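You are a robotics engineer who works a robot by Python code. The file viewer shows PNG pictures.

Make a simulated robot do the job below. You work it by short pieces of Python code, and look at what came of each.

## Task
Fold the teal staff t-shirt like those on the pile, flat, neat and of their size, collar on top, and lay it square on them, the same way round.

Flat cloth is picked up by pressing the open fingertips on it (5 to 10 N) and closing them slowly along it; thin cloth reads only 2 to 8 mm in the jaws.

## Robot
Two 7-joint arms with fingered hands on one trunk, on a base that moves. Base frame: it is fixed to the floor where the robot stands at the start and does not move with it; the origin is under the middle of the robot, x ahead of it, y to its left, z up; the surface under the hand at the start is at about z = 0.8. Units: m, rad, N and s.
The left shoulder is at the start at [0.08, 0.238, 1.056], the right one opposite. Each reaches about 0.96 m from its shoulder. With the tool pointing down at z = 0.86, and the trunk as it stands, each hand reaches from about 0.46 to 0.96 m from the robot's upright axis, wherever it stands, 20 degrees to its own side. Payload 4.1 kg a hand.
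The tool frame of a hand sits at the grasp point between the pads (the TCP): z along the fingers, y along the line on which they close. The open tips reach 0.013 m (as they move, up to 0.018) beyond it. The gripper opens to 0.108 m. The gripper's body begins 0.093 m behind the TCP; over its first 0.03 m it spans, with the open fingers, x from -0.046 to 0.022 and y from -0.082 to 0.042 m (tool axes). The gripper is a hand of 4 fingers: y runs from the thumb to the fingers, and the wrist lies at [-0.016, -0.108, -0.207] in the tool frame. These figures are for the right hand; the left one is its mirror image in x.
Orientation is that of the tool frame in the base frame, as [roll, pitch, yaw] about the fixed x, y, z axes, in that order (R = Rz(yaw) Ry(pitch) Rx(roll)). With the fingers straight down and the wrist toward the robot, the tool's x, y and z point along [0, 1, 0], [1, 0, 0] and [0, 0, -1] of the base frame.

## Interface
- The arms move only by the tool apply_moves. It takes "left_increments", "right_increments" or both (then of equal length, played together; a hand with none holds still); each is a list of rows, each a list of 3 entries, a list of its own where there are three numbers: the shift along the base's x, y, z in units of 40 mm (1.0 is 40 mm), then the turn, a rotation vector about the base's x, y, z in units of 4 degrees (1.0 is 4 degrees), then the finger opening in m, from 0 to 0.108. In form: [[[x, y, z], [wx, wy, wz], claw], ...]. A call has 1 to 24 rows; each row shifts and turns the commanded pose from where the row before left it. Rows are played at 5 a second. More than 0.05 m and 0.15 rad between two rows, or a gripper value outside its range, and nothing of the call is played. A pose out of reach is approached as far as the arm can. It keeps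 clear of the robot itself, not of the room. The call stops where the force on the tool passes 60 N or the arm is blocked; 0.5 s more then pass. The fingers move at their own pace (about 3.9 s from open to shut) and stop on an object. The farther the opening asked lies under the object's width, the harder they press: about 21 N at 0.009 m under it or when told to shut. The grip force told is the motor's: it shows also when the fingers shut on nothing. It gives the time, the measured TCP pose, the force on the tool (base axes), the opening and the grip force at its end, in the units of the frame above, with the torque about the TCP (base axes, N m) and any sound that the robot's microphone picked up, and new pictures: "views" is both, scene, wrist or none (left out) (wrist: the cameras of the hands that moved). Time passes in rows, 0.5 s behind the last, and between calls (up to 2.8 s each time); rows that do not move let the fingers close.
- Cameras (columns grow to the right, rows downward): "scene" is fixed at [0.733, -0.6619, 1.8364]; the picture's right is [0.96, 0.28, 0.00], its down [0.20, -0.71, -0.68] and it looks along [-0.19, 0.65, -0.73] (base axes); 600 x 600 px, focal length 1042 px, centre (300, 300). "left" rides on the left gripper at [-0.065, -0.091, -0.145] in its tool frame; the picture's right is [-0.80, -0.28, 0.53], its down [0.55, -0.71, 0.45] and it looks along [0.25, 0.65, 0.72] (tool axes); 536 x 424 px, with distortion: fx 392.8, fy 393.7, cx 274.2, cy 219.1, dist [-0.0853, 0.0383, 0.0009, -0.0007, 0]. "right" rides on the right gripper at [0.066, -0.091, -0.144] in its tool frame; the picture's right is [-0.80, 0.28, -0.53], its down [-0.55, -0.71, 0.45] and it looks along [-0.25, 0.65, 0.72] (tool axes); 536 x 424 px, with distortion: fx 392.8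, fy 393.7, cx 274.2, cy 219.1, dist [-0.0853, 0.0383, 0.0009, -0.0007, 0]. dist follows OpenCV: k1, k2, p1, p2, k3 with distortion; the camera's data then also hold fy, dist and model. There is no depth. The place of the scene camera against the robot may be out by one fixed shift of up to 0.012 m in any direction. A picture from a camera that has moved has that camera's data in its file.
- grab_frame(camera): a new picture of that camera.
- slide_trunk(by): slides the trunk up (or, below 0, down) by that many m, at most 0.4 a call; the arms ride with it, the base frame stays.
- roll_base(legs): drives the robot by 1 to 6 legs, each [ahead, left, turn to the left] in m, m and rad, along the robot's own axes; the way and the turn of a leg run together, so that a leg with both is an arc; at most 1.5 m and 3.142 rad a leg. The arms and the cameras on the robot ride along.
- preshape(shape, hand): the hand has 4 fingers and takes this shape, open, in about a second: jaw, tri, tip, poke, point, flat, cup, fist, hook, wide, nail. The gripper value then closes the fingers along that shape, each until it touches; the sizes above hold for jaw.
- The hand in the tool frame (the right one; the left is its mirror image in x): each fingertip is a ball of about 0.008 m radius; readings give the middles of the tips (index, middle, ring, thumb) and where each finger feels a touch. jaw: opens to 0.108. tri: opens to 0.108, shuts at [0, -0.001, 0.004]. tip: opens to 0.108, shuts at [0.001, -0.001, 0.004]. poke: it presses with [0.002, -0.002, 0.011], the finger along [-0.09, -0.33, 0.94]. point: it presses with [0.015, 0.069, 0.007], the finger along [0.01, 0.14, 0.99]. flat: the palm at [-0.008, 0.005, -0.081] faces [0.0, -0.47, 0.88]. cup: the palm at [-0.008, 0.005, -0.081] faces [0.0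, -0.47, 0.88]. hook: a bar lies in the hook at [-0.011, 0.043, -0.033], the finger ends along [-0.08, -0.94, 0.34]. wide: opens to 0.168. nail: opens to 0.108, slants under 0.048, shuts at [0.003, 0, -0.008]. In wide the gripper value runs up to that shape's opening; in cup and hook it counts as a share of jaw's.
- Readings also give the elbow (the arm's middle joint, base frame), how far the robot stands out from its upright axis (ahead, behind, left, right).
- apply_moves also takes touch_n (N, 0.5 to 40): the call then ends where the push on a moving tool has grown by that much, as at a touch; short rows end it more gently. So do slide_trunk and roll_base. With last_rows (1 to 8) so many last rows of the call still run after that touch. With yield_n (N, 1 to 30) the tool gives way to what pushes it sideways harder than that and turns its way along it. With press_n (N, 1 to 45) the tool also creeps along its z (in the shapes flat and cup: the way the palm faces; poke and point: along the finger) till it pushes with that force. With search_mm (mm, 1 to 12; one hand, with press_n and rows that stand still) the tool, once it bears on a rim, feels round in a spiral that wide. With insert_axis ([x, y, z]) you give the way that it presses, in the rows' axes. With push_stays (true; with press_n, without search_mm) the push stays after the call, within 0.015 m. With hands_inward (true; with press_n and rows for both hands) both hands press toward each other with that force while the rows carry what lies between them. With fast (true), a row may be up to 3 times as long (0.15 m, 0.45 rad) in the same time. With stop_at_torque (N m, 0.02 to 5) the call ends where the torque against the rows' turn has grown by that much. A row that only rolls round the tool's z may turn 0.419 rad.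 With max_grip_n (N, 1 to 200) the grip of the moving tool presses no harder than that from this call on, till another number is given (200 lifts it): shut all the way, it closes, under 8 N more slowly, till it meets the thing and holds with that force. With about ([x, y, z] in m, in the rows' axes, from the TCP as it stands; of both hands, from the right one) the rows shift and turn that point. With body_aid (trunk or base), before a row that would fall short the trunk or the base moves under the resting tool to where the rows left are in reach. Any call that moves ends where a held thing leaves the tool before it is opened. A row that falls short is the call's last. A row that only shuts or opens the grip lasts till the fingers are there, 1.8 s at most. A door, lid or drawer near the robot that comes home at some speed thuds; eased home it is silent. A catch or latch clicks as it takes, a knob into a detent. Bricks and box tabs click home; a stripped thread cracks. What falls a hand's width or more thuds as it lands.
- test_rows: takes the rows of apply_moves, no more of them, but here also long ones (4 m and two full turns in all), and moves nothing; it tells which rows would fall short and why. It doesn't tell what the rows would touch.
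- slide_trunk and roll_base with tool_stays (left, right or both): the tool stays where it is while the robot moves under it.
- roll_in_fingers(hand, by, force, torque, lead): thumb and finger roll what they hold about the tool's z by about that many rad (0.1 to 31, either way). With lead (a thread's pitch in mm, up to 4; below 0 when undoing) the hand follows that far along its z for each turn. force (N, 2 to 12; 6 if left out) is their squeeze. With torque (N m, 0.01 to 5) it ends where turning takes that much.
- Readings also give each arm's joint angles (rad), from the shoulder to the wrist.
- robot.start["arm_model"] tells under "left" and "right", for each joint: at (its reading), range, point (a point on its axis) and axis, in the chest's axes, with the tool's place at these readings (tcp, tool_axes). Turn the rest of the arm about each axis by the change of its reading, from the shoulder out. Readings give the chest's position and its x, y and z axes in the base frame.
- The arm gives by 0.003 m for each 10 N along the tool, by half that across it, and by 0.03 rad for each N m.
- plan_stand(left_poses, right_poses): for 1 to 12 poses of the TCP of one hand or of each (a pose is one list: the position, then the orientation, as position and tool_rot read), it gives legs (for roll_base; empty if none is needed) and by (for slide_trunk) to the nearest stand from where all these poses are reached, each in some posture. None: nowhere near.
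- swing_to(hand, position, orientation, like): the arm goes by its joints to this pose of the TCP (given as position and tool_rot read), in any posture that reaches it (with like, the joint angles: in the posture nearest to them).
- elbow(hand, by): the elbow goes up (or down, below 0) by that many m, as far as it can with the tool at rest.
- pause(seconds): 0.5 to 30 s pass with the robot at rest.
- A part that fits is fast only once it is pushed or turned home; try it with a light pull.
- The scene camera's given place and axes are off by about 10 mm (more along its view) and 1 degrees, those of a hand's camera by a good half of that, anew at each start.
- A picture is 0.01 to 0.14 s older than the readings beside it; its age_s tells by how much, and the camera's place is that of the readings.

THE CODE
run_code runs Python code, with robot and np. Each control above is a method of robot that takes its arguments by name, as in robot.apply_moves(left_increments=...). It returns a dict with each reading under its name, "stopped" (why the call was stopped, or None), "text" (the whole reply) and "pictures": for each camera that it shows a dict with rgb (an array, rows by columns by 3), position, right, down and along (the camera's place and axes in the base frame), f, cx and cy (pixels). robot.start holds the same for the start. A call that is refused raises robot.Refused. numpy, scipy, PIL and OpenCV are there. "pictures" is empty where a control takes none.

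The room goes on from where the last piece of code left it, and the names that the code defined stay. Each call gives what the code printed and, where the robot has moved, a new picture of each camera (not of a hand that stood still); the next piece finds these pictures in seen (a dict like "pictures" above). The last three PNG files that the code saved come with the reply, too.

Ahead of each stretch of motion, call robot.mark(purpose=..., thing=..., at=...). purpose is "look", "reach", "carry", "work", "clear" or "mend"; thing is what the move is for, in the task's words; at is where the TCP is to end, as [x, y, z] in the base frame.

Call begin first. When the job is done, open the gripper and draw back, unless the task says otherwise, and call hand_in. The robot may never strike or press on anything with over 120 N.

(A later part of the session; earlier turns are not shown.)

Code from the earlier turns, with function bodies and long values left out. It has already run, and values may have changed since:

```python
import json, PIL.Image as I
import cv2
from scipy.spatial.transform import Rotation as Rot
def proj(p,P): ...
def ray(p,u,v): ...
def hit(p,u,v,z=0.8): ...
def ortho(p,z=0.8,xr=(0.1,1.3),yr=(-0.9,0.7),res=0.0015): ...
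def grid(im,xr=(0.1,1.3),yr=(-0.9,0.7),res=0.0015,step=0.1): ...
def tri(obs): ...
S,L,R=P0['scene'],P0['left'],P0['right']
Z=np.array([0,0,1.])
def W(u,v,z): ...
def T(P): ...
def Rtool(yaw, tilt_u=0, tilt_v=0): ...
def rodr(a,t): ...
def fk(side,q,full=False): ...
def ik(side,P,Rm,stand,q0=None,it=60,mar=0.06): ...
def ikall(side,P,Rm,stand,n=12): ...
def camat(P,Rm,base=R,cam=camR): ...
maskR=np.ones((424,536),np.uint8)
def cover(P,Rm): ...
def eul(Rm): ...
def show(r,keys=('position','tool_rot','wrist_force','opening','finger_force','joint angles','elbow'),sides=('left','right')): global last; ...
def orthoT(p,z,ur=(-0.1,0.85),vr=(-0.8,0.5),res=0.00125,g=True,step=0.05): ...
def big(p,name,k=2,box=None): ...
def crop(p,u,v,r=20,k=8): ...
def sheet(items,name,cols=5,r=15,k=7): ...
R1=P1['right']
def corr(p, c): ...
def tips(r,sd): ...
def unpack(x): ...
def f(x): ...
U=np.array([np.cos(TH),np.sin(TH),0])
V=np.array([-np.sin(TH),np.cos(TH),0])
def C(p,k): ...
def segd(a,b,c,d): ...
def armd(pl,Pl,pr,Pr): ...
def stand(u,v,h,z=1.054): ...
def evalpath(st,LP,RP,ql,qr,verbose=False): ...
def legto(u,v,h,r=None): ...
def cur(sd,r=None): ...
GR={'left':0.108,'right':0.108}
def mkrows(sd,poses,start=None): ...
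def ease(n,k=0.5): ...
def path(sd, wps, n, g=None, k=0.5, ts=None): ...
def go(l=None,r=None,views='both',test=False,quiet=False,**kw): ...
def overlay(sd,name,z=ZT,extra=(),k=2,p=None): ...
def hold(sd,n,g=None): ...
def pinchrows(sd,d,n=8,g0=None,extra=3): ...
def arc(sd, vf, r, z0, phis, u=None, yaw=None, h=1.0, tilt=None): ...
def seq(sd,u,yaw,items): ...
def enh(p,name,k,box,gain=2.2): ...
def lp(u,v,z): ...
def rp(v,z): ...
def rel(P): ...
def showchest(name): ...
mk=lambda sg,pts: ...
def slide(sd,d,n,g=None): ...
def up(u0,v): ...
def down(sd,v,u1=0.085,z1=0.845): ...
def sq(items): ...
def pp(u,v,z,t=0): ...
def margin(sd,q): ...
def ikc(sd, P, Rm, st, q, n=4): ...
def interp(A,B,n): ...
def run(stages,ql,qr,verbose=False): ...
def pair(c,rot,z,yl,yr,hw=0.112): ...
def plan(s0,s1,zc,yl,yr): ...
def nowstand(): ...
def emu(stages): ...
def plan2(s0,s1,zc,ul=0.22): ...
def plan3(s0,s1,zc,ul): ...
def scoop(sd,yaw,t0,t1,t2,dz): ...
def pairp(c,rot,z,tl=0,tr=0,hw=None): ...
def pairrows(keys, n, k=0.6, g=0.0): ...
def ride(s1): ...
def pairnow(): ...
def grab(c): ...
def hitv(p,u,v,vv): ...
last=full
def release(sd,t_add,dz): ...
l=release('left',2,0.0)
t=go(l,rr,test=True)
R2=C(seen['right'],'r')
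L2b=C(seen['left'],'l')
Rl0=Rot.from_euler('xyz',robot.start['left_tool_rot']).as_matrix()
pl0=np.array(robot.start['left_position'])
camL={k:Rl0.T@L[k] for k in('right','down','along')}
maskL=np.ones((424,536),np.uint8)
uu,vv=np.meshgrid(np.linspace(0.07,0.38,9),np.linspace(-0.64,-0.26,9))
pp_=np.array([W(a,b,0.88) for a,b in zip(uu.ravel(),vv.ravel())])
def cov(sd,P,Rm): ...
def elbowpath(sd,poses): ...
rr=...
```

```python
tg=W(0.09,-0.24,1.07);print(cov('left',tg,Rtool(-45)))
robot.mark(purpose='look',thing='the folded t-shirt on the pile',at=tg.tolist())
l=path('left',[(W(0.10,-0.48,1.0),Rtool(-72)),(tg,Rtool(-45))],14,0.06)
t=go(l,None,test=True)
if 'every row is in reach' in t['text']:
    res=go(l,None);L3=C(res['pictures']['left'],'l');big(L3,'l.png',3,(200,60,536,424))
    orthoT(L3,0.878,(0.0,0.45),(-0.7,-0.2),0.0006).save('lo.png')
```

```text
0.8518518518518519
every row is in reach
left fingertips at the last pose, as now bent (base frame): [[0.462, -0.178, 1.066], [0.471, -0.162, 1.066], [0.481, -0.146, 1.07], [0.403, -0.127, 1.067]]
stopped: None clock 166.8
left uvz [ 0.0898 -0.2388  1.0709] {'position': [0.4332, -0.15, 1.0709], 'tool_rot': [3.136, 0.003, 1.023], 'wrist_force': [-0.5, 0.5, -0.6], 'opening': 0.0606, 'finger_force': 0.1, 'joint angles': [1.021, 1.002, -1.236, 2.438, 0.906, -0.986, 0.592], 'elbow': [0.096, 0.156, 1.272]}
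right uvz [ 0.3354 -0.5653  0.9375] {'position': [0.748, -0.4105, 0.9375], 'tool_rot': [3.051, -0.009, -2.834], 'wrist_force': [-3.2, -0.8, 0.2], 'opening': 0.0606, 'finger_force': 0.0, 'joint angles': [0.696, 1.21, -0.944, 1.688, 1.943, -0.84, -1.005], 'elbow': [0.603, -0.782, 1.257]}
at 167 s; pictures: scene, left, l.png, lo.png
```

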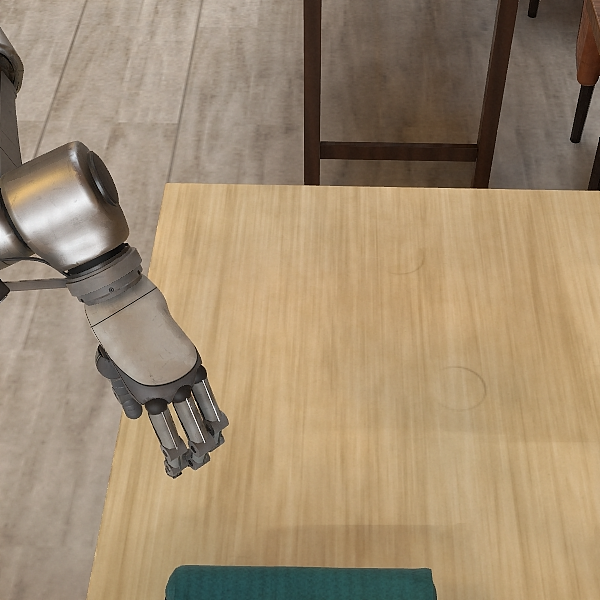

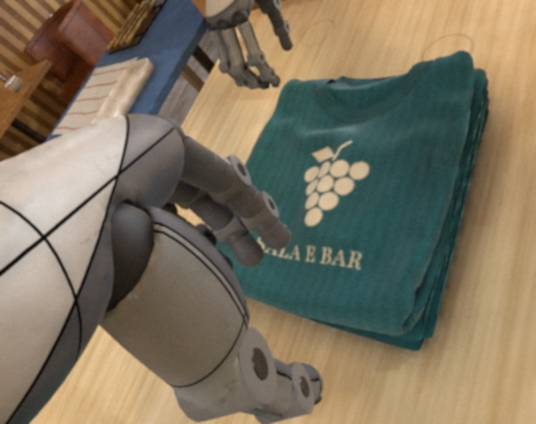

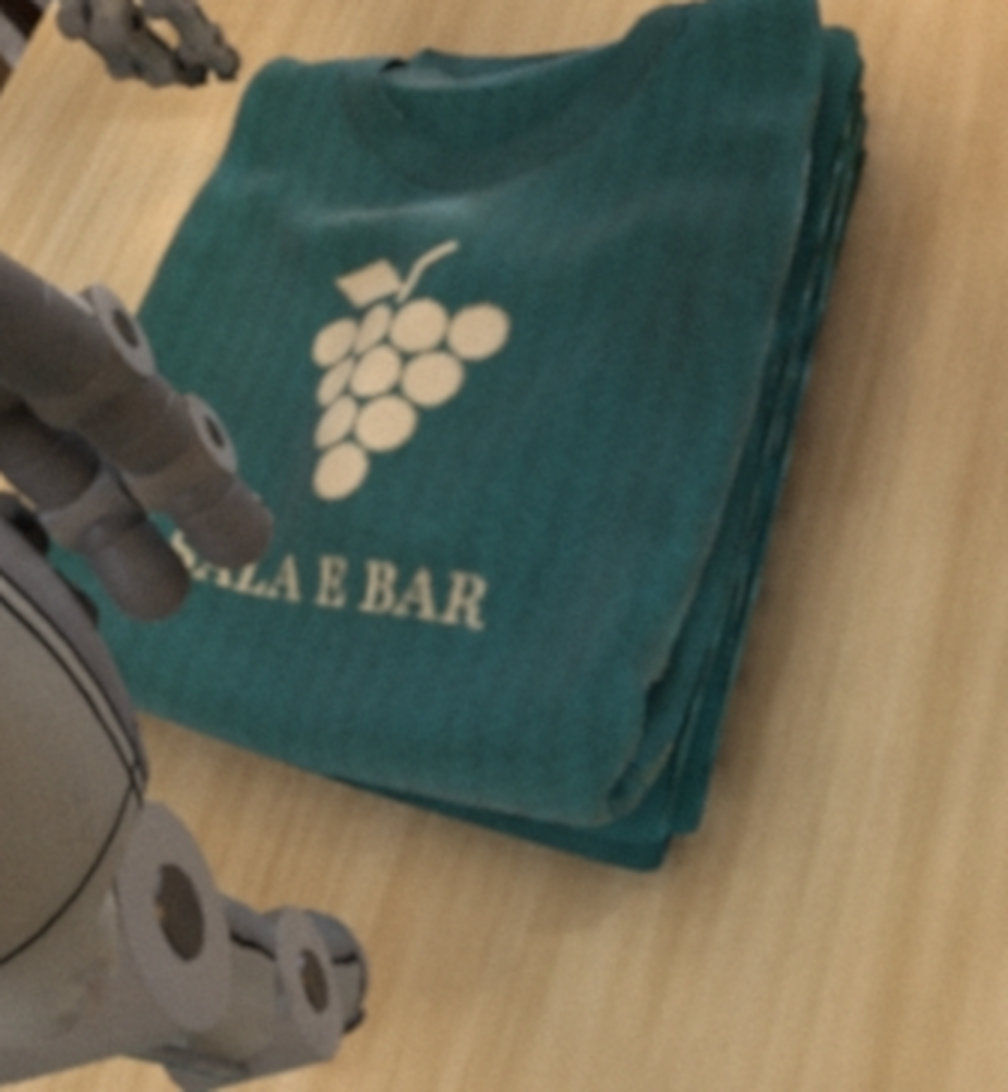

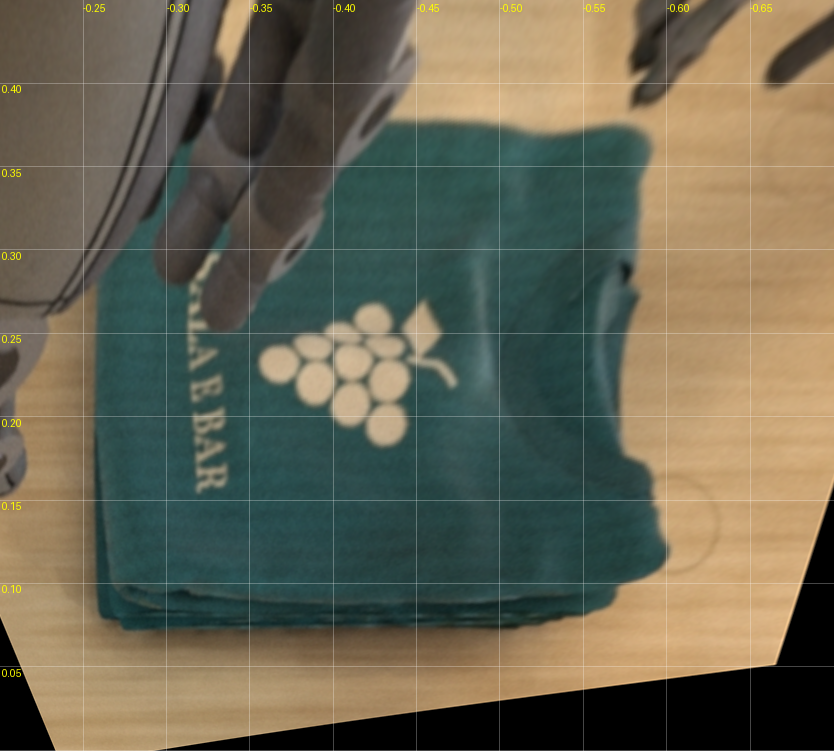

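```python
pts_=[('tip grape',(313.5,217),(208,67)),('grape near',(359.5,170),(131,69)),('grape far',(311,174),(203,137)),('stem',(352,141),(128,102.5)),('leaf tip',(312,154),(199,166)),('R',(360,268),(162,6)),('collar front low',(356,121),(60,148)),('shoulder far',(291,80),(232,378))]
for n_,a,b in pts_:
    X,e=tri([(L3,*a),(R2,*b)]);print(n_,np.round(T(X),3),e)
for n_,a,b in(('shoulder near',(463,52),(332,317)),('pile shoulder near',(483,70),(362,305))):
    X,e=tri([(L3,*a),(L2b,*b)]);print(n_,np.round(T(X),3),e)
enh(L3,'a.png',5,(270,30,500,170),2.2);enh(R2,'b.png',4,(0,110,280,424),2.2);enh(L2b,'c.png',4,(240,270,440,424),2.2)
```

```text
tip grape [ 0.221 -0.362  0.889] [array([ 1.1, -0.1]), array([1.4, 0.1])]
grape near [ 0.187 -0.427  0.887] [array([ 1.6, -0.5]), array([2.6, 0.5])]
grape far [ 0.257 -0.425  0.876] [array([ 1.7, -0.2]), array([2.8, 0.1])]
stem [ 0.208 -0.463  0.891] [array([ 1.3, -0.4]), array([2.5, 0.4])]
leaf tip [ 0.269 -0.454  0.876] [array([ 1.2, -0.2]), array([2.3, 0.1])]
R [ 0.149 -0.318  0.885] [array([ 2.6, -0.5]), array([2.8, 0.5])]
collar front low [ 0.21  -0.509  0.878] [array([10.7, -4.9]), array([25.6,  3.4])]
shoulder far [ 0.352 -0.579  0.886] [array([ 1.8, -0.1]), array([ 5.3, -0.3])]
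shoulder near [ 0.104 -0.58   0.893] [array([ 4.5, -0.1]), array([-7.6,  3.8])]
pile shoulder near [ 0.094 -0.594  0.851] [array([ 2.7, -0.2]), array([-3.9,  2.3])]
at 167 s; pictures: a.png, b.png, c.png
```

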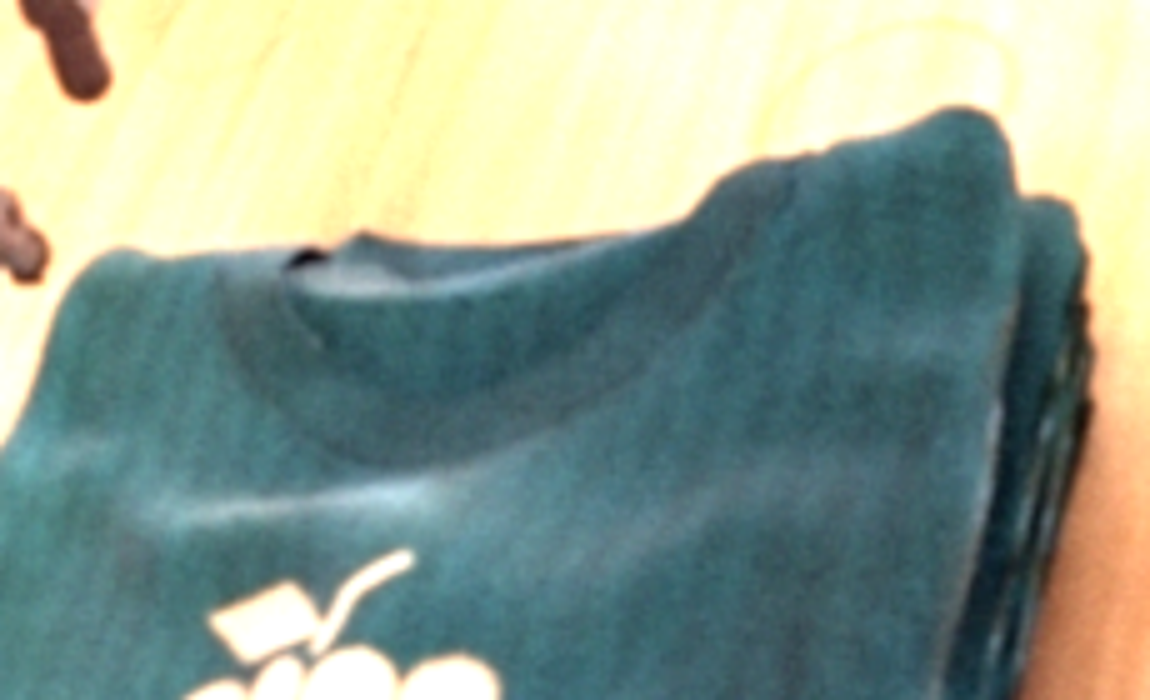

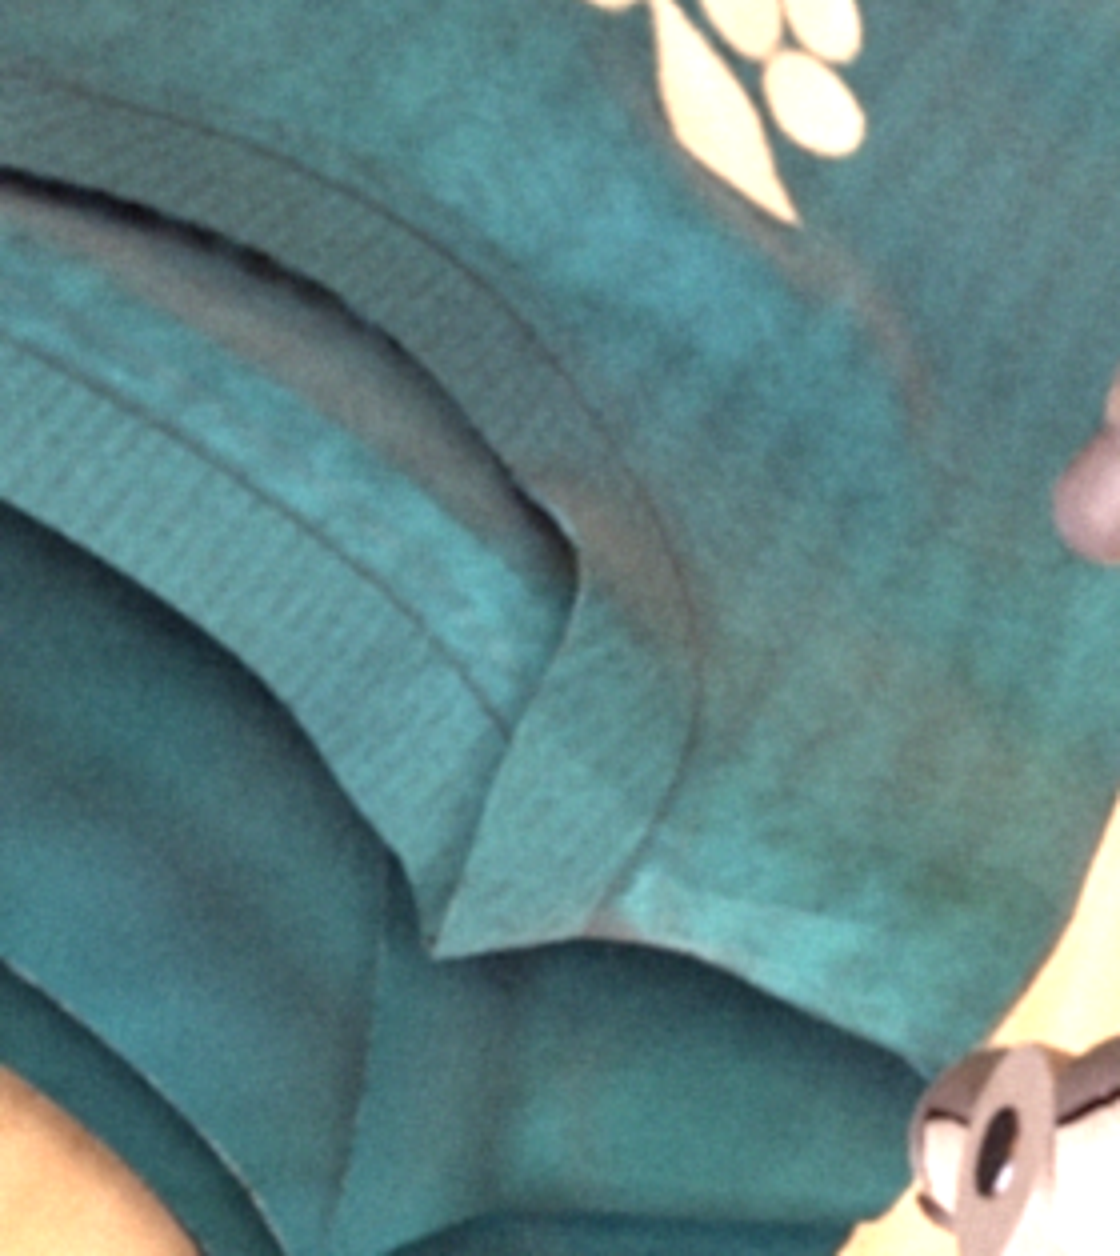

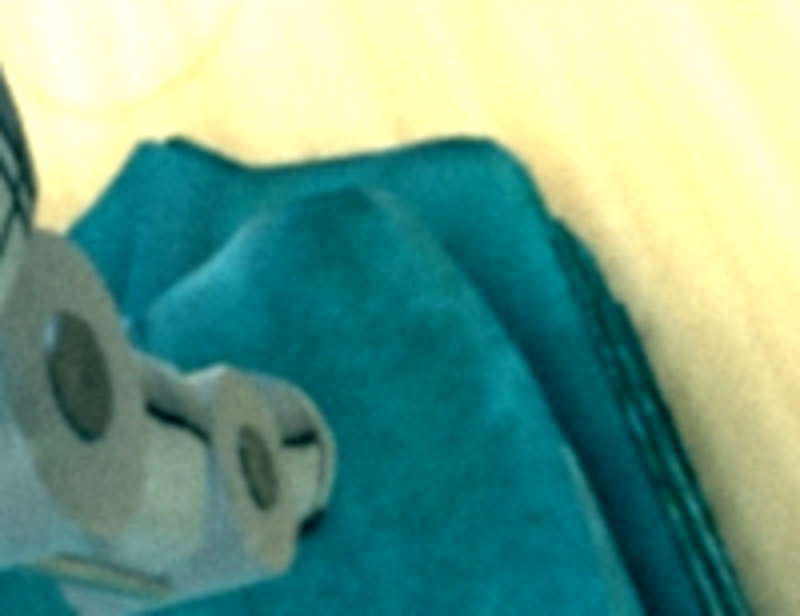

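```python
PALM=np.array([0.008,0.005,-0.081])
def flatpose(u,v,z,yaw=0,extra=4):
    Rm=Rtool(yaw)@rodr(np.array([1.,0,0]),np.radians(-(28-extra)))
    return W(u,v,z)-Rm@PALM,Rm
P,Rm=flatpose(0.15,-0.40,0.885,-10)
print('normal',np.round([(Rm@np.array([0,-0.47,0.88]))@a for a in(U,V,Z)],2),'TCP',np.round(T(P),3),'cam',np.round(T(P+Rm@np.array([-0.065,-0.091,-0.145])),3),'wrist',np.round(T(P+Rm@np.array([0.016,-0.108,-0.207])),3),'tips',np.round(T(P+Rm@np.array([0.008,0.114,-0.021])),3))
for yaw in(0,-10,-25):
    seq_=[(*flatpose(u,v,z,yaw),0.108) for u,v,z in((0.15,-0.39,0.95),(0.15,-0.40,0.87),(0.15,-0.45,0.93),(0.15,-0.54,0.93),(0.15,-0.54,0.865),(0.15,-0.56,0.865),(0.15,-0.56,0.93))]
    t=robot.test_rows(left_increments=mkrows('left',seq_));print(yaw,t['text'].split('\n')[0]);print(np.round(elbowpath('left',seq_)[[1,5]],2))
```

```text
normal [-0.07  0.01 -1.  ] TCP [ 0.177 -0.413  0.809] cam [ 0.025 -0.452  0.904] wrist [-0.001 -0.365  0.954] tips [ 0.272 -0.422  0.875]
0 every row is in reach
[[-0.21 -0.14  0.99]
 [-0.18 -0.28  1.01]]
-10 every row is in reach
[[-0.23 -0.13  0.99]
 [-0.19 -0.26  1.  ]]
-25 every row is in reach
[[-0.24 -0.12  0.99]
 [-0.21 -0.25  0.99]]
at 167 s; pictures: scene
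```

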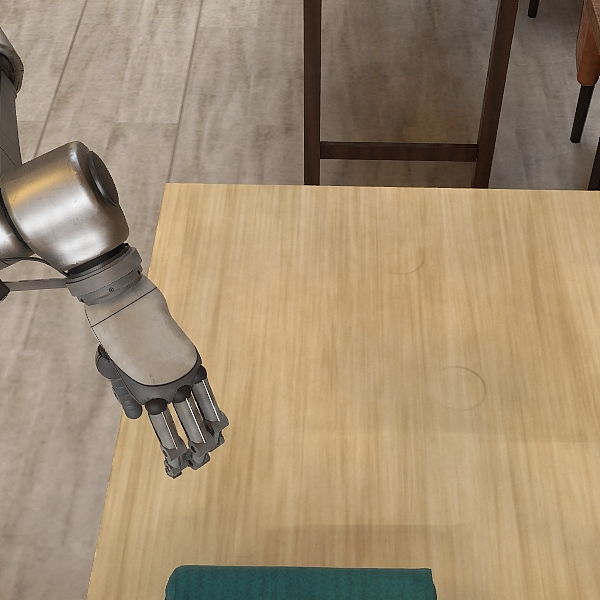

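```python
robot.mark(purpose='work',thing='pat the folded t-shirt flat',at=flatpose(0.15,-0.41,0.875,-10)[0].tolist())
r=robot.preshape(shape='flat',hand='left');full=dict(last);full.update(r);last=full
print(r['left_fingertips'],r['left_opening'],r['left_shape'])
P,Rm=flatpose(0.15,-0.41,0.92,-10)
tp=np.array(r['left_fingertips'])@Rm.T+P;print(np.round([T(t) for t in tp],3))
```

```text
[[-0.0128, 0.0985, -0.0217], [0.0107, 0.1128, -0.0186], [0.034, 0.0985, -0.0191], [-0.0151, 0.0531, -0.0274]] 0.1038 flat
[[ 0.254 -0.45   0.904]
 [ 0.272 -0.429  0.907]
 [ 0.263 -0.404  0.901]
 [ 0.211 -0.444  0.891]]
at 168 s; pictures: scene, left
```

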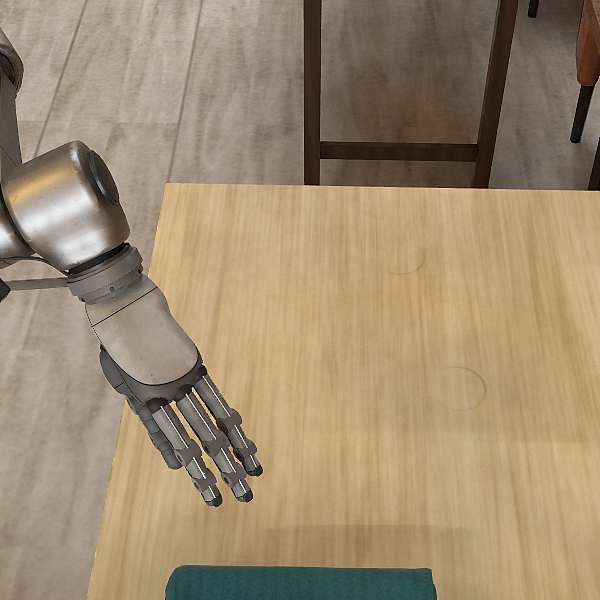

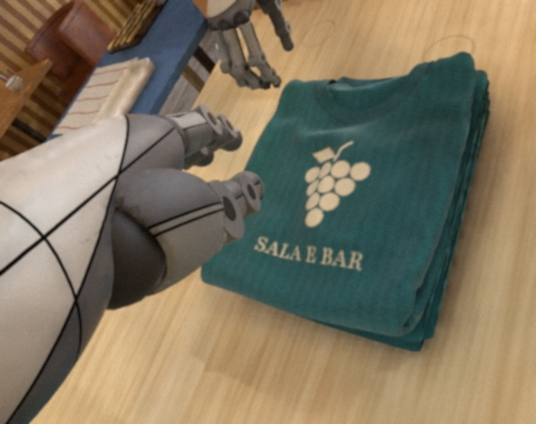

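```python
L4=C(seen['left'],'l')
FT=np.array(last['left_fingertips']);GR['left']=0.108
def thumbpose(u,v,z,yaw,extra):
    Rm=Rtool(yaw)@rodr(np.array([1.,0,0]),np.radians(-(28-extra)))
    return W(u,v,z)-Rm@FT[3],Rm
P,Rm=thumbpose(0.19,-0.425,0.875,-65,8)
print(np.round([T(P+Rm@t) for t in list(FT)+[PALM,np.array([-0.065,-0.091,-0.145]),np.array([0.016,-0.108,-0.207])]],3))
l=path('left',[thumbpose(0.185,-0.41,0.95,-62,10),thumbpose(0.19,-0.425,0.895,-65,8)],12)
t=go(l+[(*thumbpose(0.19,-0.425,0.87,-65,8),.108),(*thumbpose(0.125,-0.55,0.93,-65,14),.108),(*thumbpose(0.125,-0.57,0.87,-65,14),.108)],None,test=True);print(np.round(elbowpath('left',l)[-1],2))
if 'every row is in reach' in t['text']:
    go(l,None,views='none',quiet=True)
    go(path('left',[thumbpose(0.19,-0.425,0.872,-65,8)],4),None,views='none',touch_n=6,quiet=True)
    res=go(hold('left',7),None,press_n=6,views='none');print(np.round([T(t) for t in tips(last,'left')],4))
    l=path('left',[thumbpose(0.188,-0.428,0.91,-65,8),thumbpose(0.15,-0.48,0.945,-65,12),thumbpose(0.125,-0.53,0.94,-65,14)],10)
    res=go(l,None);R3=C(grab('right'),'r')
    I.fromarray(np.hstack([R2['rgb'][:,:380],R3['rgb'][:,:380]])).resize((1520,848),I.LANCZOS).save('cmp.png')
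```

```text
[[ 0.211 -0.464  0.885]
 [ 0.238 -0.468  0.887]
 [ 0.254 -0.445  0.883]
 [ 0.19  -0.425  0.875]
 [ 0.184 -0.358  0.909]
 [ 0.071 -0.287  0.936]
 [ 0.128 -0.219  0.989]]
every row is in reach
left fingertips at the last pose, as now bent (base frame): [[0.576, -0.498, 0.875], [0.603, -0.495, 0.876], [0.612, -0.47, 0.872], [0.545, -0.463, 0.87]]
[-0.08  0.01  1.15]
stopped None
stopped None
stopped: None clock 174.7
left uvz [ 0.1865 -0.3821  0.8285] {'position': [0.5606, -0.2669, 0.8285], 'tool_rot': [2.782, 0.005, 0.672], 'wrist_force': [0.3, 0.3, 5.9], 'opening': 0.1038, 'finger_force': 0.1, 'joint angles': [0.918, 0.489, -1.604, 1.616, 1.056, -0.152, -0.112], 'elbow': [0.206, 0.047, 1.141]}
right uvz [ 0.3352 -0.5655  0.9375] {'position': [0.7479, -0.4107, 0.9375], 'tool_rot': [3.051, -0.009, -2.834], 'wrist_force': [-2.5, -1.6, 0.4], 'opening': 0.0606, 'finger_force': 0.1, 'joint angles': [0.696, 1.21, -0.946, 1.689, 1.941, -0.838, -1.004], 'elbow': [0.603, -0.782, 1.257]}
[[ 0.2127 -0.467   0.8896]
 [ 0.2393 -0.469   0.8891]
 [ 0.2568 -0.4481  0.89  ]
 [ 0.1913 -0.4247  0.8762]]
stopped: None clock 177.5
left uvz [ 0.1197 -0.4822  0.898 ] {'position': [0.5189, -0.3798, 0.898], 'tool_rot': [2.906, -0.007, 0.67], 'wrist_force': [-0.7, 0.9, 0.0], 'opening': 0.1038, 'finger_force': 0.0, 'joint angles': [0.759, 0.353, -1.412, 1.899, 0.578, -0.71, 0.25], 'elbow': [0.195, -0.004, 1.083]}
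right uvz [ 0.3355 -0.5652  0.9375] {'position': [0.7481, -0.4104, 0.9375], 'tool_rot': [3.051, -0.009, -2.834], 'wrist_force': [-2.5, -2.7, 0.6], 'opening': 0.0606, 'finger_force': 0.1, 'joint angles': [0.698, 1.21, -0.946, 1.689, 1.939, -0.838, -1.002], 'elbow': [0.604, -0.782, 1.257]}
at 178 s; pictures: scene, left, cmp.png
```

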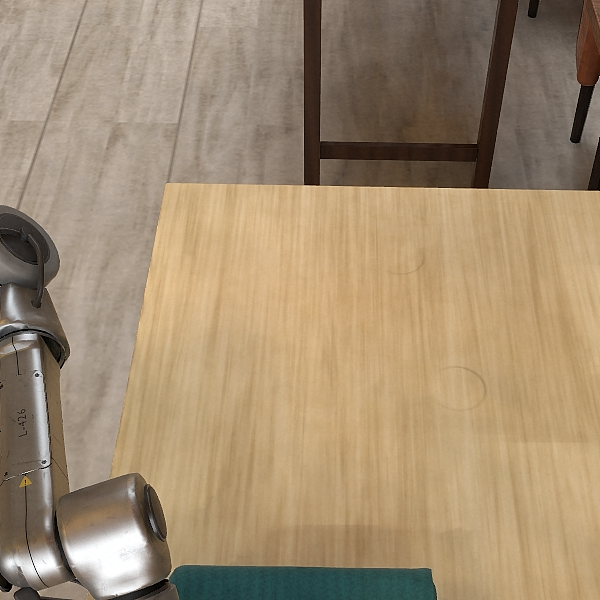

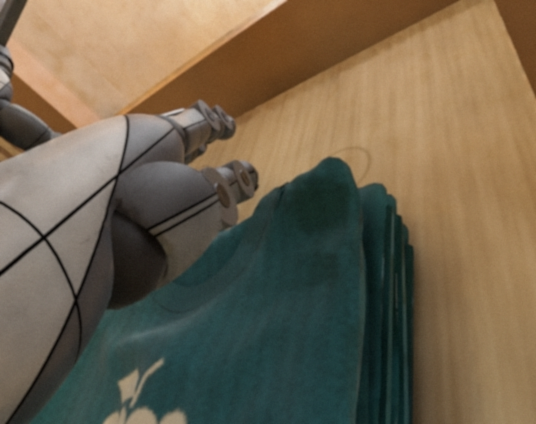

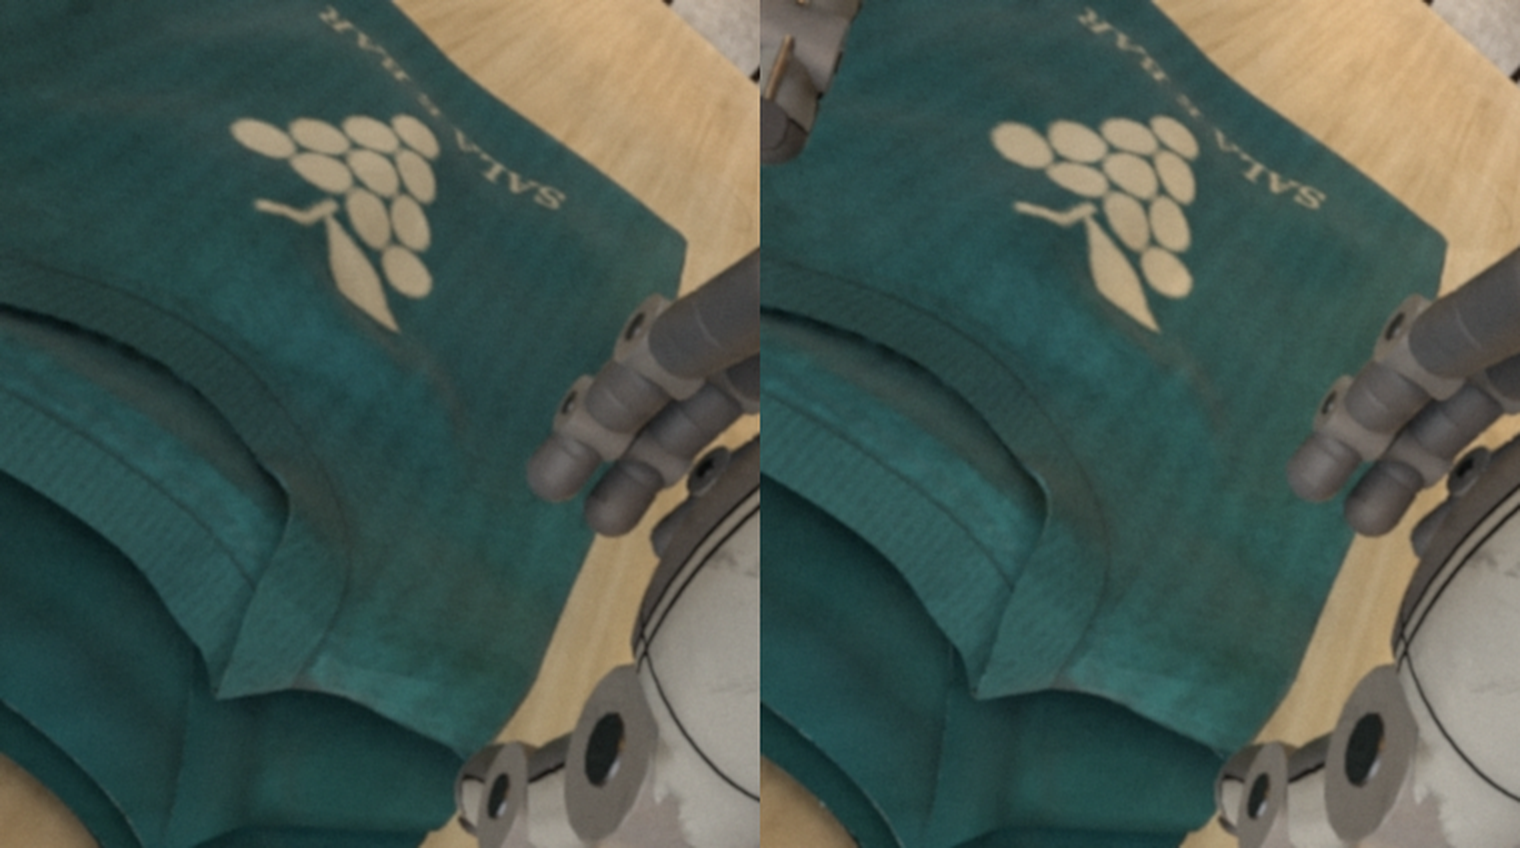

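```python
robot.mark(purpose='work',thing='smooth the shoulders of the folded t-shirt',at=W(0.318,-0.575,0.878).tolist())
l=path('left',[thumbpose(0.118,-0.545,0.912,-65,16),thumbpose(0.118,-0.553,0.882,-65,16)],10)
rr=path('right',[(W(0.320,-0.545,0.915),Rtool(92)),(W(0.318,-0.553,0.886),Rtool(92))],10,0.014)
print(np.round(elbowpath('right',rr)[[4,-1]],3))
t=go(l,rr,test=True)
if 'every row is in reach' in t['text']:
    go(l,rr,views='none',touch_n=8,quiet=True)
    go(hold('left',6),hold('right',6),press_n=3.5,views='none')
    print(np.round([T(t) for t in tips(last,'left')],4),np.round([T(t) for t in tips(last,'right')],4))
    res=go(slide('left',-V*0.018,6),slide('right',-V*0.02,6),press_n=3.5)
```

```text
[[ 0.113 -0.881  1.251]
 [ 0.11  -0.876  1.235]]
every row is in reach
left fingertips at the last pose, as now bent (base frame): [[0.567, -0.487, 0.891], [0.593, -0.482, 0.889], [0.605, -0.458, 0.891], [0.534, -0.447, 0.884]]
right fingertips at the last pose, as now bent (base frame): [[0.71, -0.369, 0.882], [0.728, -0.363, 0.882], [0.745, -0.358, 0.886], [0.742, -0.438, 0.883]]
stopped None
stopped: None clock 182.5
left uvz [ 0.111  -0.5026  0.8354] {'position': [0.5152, -0.4017, 0.8354], 'tool_rot': [2.929, 0.0, 0.67], 'wrist_force': [-1.0, -0.1, -0.4], 'opening': 0.1038, 'finger_force': 0.1, 'joint angles': [0.689, 0.271, -1.461, 1.738, 0.527, -0.644, 0.208], 'elbow': [0.189, -0.038, 1.056]}
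right uvz [ 0.3182 -0.5527  0.8842] {'position': [0.7284, -0.4022, 0.8842], 'tool_rot': [-3.142, 0.007, -2.875], 'wrist_force': [-1.1, 1.7, 1.8], 'opening': 0.0129, 'finger_force': 0.1, 'joint angles': [0.684, 1.154, -1.059, 1.733, 1.693, -0.73, -0.805], 'elbow': [0.603, -0.77, 1.235]}
[[ 0.1401 -0.595   0.8829]
 [ 0.1666 -0.5969  0.8806]
 [ 0.1843 -0.5763  0.8833]
 [ 0.1179 -0.5501  0.8768]] [[ 0.3081 -0.539   0.8791]
 [ 0.3286 -0.5373  0.8796]
 [ 0.3456 -0.5373  0.8841]
 [ 0.3186 -0.5672  0.8815]]
stopped: None clock 184.4
left uvz [ 0.1098 -0.5182  0.8313] {'position': [0.5176, -0.4171, 0.8313], 'tool_rot': [2.922, 0.009, 0.67], 'wrist_force': [1.0, 3.3, 4.7], 'opening': 0.1038, 'finger_force': 0.1, 'joint angles': [0.677, 0.232, -1.463, 1.705, 0.52, -0.637, 0.209], 'elbow': [0.193, -0.052, 1.05]}
right uvz [ 0.3178 -0.5729  0.8812] {'position': [0.7327, -0.422, 0.8812], 'tool_rot': [-3.142, 0.007, -2.875], 'wrist_force': [-0.8, 1.1, -0.3], 'opening': 0.0123, 'finger_force': 0.1, 'joint angles': [0.656, 1.176, -1.038, 1.721, 1.738, -0.737, -0.869], 'elbow': [0.598, -0.781, 1.238]}
at 184 s; pictures: scene, right, left
```

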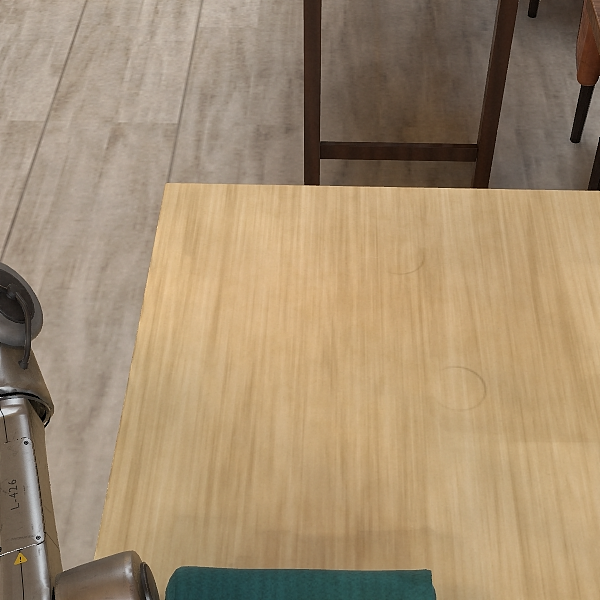

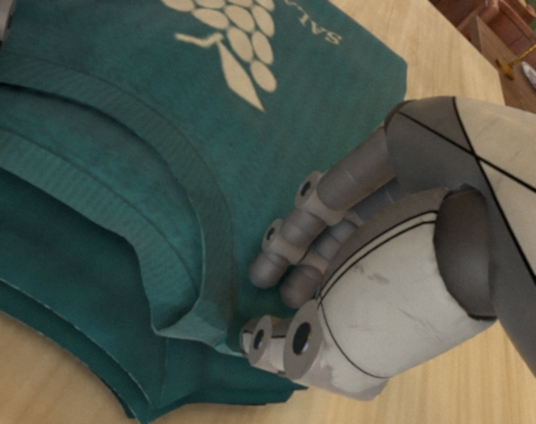

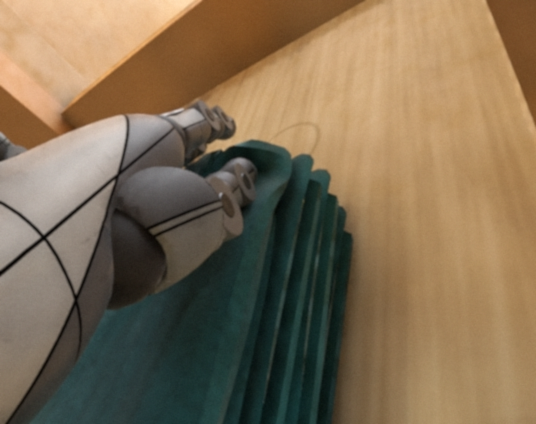

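```python
tg=W(0.09,-0.24,1.07)
robot.mark(purpose='clear',thing='the folded t-shirt on the pile',at=tg.tolist())
Pl,Rl=cur('left');Pr,Rr=cur('right')
l=path('left',[(Pl+Z*0.05,Rl),(W(0.10,-0.40,0.99),Rtool(-55)@rodr(np.array([1.,0,0]),np.radians(-5))),(tg,Rtool(-45))],18,ts=[0,0.25,0.6,1])
rr=path('right',[(Pr+Z*0.045,Rr),(W(0.29,-0.585,1.0),Rtool(92))],18,0.06,ts=[0,0.35,1])
rr=[(a,b,0.014 if i<6 else 0.06) for i,(a,b,g) in enumerate(rr)]
e=elbowpath('right',rr);print(np.round(e[-1],3))
t=go(l,rr,test=True)
if 'every row is in reach' in t['text'] and e[-1][1]>-0.935 and e[-1][0]>0.05:
    res=go(l,rr);L5=C(res['pictures']['left'],'l');R5=C(res['pictures']['right'],'r');print(np.round(T(res['right_elbow']),3))
    big(L5,'l.png',3,(180,30,536,370));big(R5,'r.png',3,(0,30,380,424))
```

```text
[ 0.083 -0.929  1.312]
every row is in reach
left fingertips at the last pose, as now bent (base frame): [[0.516, -0.217, 1.093], [0.539, -0.203, 1.088], [0.543, -0.178, 1.093], [0.473, -0.192, 1.099]]
right fingertips at the last pose, as now bent (base frame): [[0.696, -0.429, 0.995], [0.715, -0.424, 0.994], [0.732, -0.418, 0.999], [0.713, -0.454, 0.997]]
stopped: None clock 188.8
left uvz [ 0.0903 -0.241   1.0678] {'position': [0.4342, -0.1521, 1.0678], 'tool_rot': [-3.135, 0.0, 1.018], 'wrist_force': [-1.2, 0.7, -1.0], 'opening': 0.1038, 'finger_force': 0.0, 'joint angles': [0.876, 0.911, -1.054, 2.429, 0.935, -1.147, 0.49], 'elbow': [0.095, 0.141, 1.22]}
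right uvz [ 0.2906 -0.5852  0.9994] {'position': [0.7091, -0.4402, 0.9994], 'tool_rot': [-3.14, -0.002, -2.875], 'wrist_force': [-1.2, -0.1, 0.4], 'opening': 0.0588, 'finger_force': 0.0, 'joint angles': [0.712, 1.403, -0.962, 1.991, 1.808, -0.798, -0.712], 'elbow': [0.588, -0.825, 1.317]}
[ 0.083 -0.931  1.317]
at 189 s; pictures: scene, right, left, l.png, r.png
```

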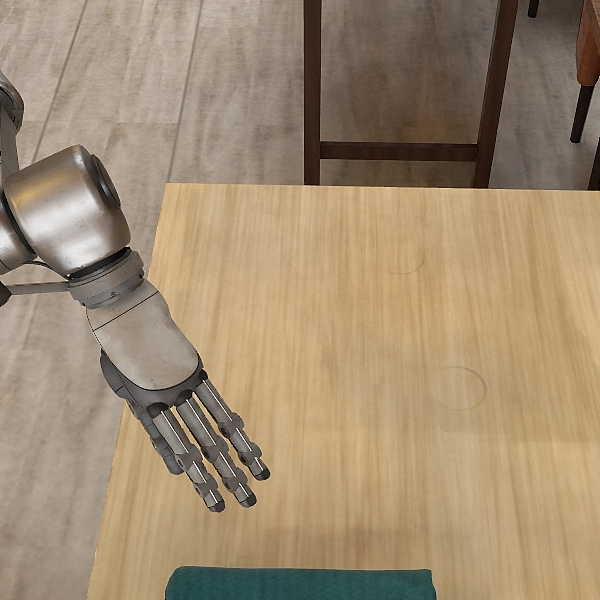

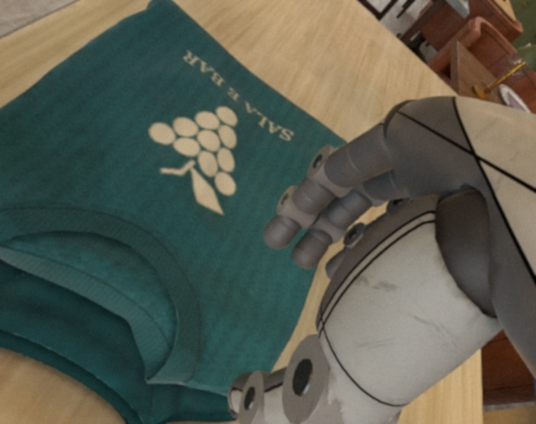

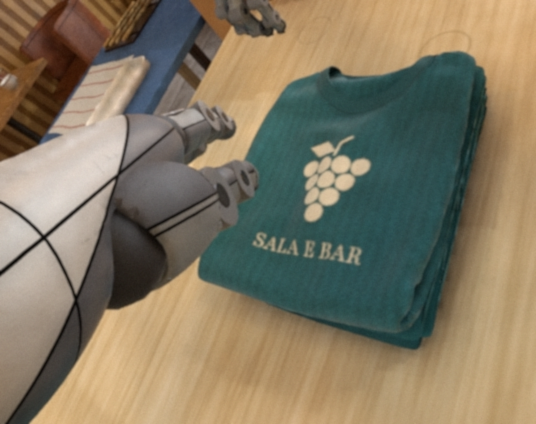

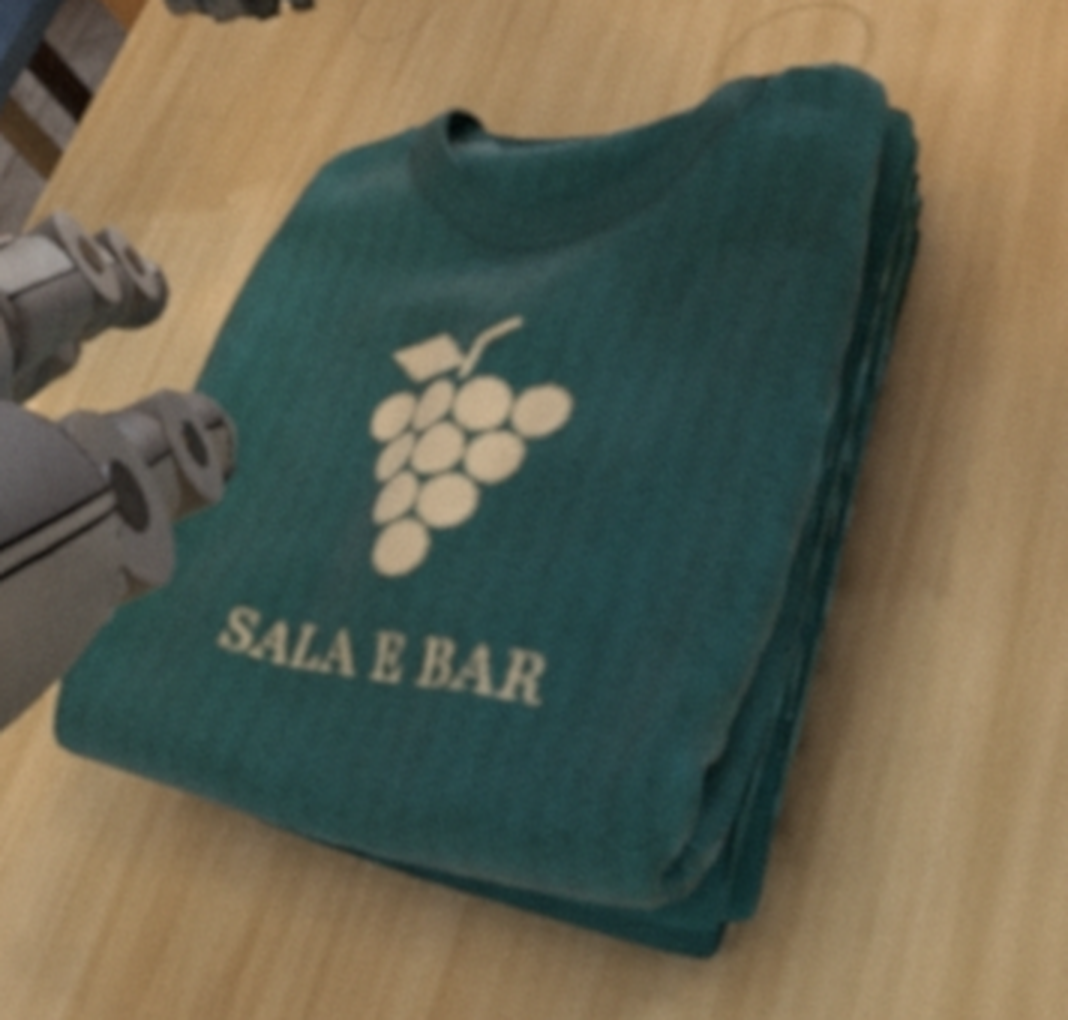

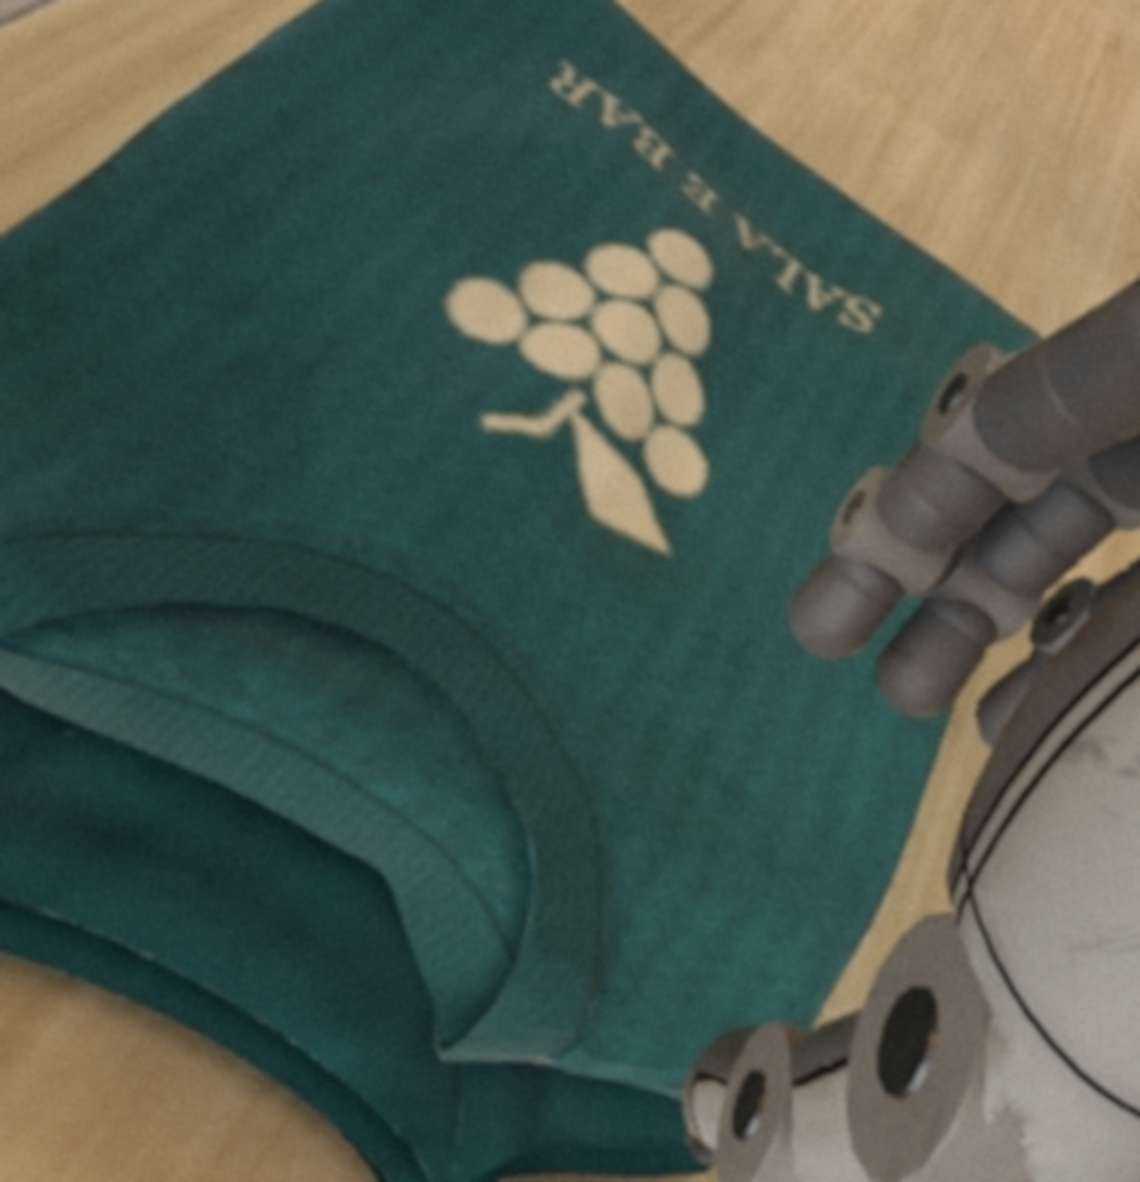

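```python
S5=C(seen['scene'],'s')
def lp3(x,y): return (180+x/3-0.33,30+y/3-0.33)
def rp3(x,y): return (x/3-0.33,30+y/3-0.33)
for n_,a,b in(('tip grape',lp3(400,547),rp3(680,258)),('grape near',lp3(542,410),rp3(485,310)),('grape far',lp3(393,416),rp3(677,462)),('stem',lp3(520,321),rp3(485,422)),('leaf tip',lp3(394,355),rp3(669,553)),('R',lp3(540,703),rp3(563,62)),('S',lp3(232,630),rp3(862,318))):
    X,e=tri([(L5,*a),(R5,*b)]);print(n_,np.round(T(X),3),e)
print('far neck point',[np.round(T(hit(R5,*rp3(440,1055),z_)),3) for z_ in(0.875,0.885)])
a=np.array(orthoT(L5,0.88,(0.02,0.42),(-0.68,-0.22),0.0007));b=np.array(orthoT(R5,0.88,(0.02,0.42),(-0.68,-0.22),0.0007));c=np.array(orthoT(C(R1,'r'),0.855,(0.02,0.42),(-0.68,-0.22),0.0007));d=np.array(orthoT(S5,0.878,(0.02,0.42),(-0.68,-0.22),0.0007))
I.fromarray(np.vstack([np.hstack([a,b]),np.hstack([c,d])])).save('fin.png')
enh(L5,'e.png',6,(310,35,500,130),2.2)
```

```text
tip grape [ 0.22  -0.367  0.888] [array([ 0.9, -0.1]), array([1. , 0.1])]
grape near [ 0.186 -0.432  0.882] [array([ 1.2, -0.2]), array([1.6, 0.2])]
grape far [ 0.256 -0.43   0.875] [array([ 0.7, -0.1]), array([0.9, 0. ])]
stem [ 0.206 -0.469  0.886] [array([ 0.8, -0.2]), array([1.2, 0.1])]
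leaf tip [ 0.268 -0.46   0.875] [array([ 0.7, -0.1]), array([0.9, 0. ])]
R [ 0.148 -0.32   0.887] [array([ 1. , -0.1]), array([0.9, 0.2])]
S [ 0.285 -0.325  0.883] [array([1.5, 0.1]), array([ 1.6, -0.1])]
far neck point [array([ 0.279, -0.609,  0.875]), array([ 0.277, -0.611,  0.885])]
at 189 s; pictures: fin.png, e.png
```

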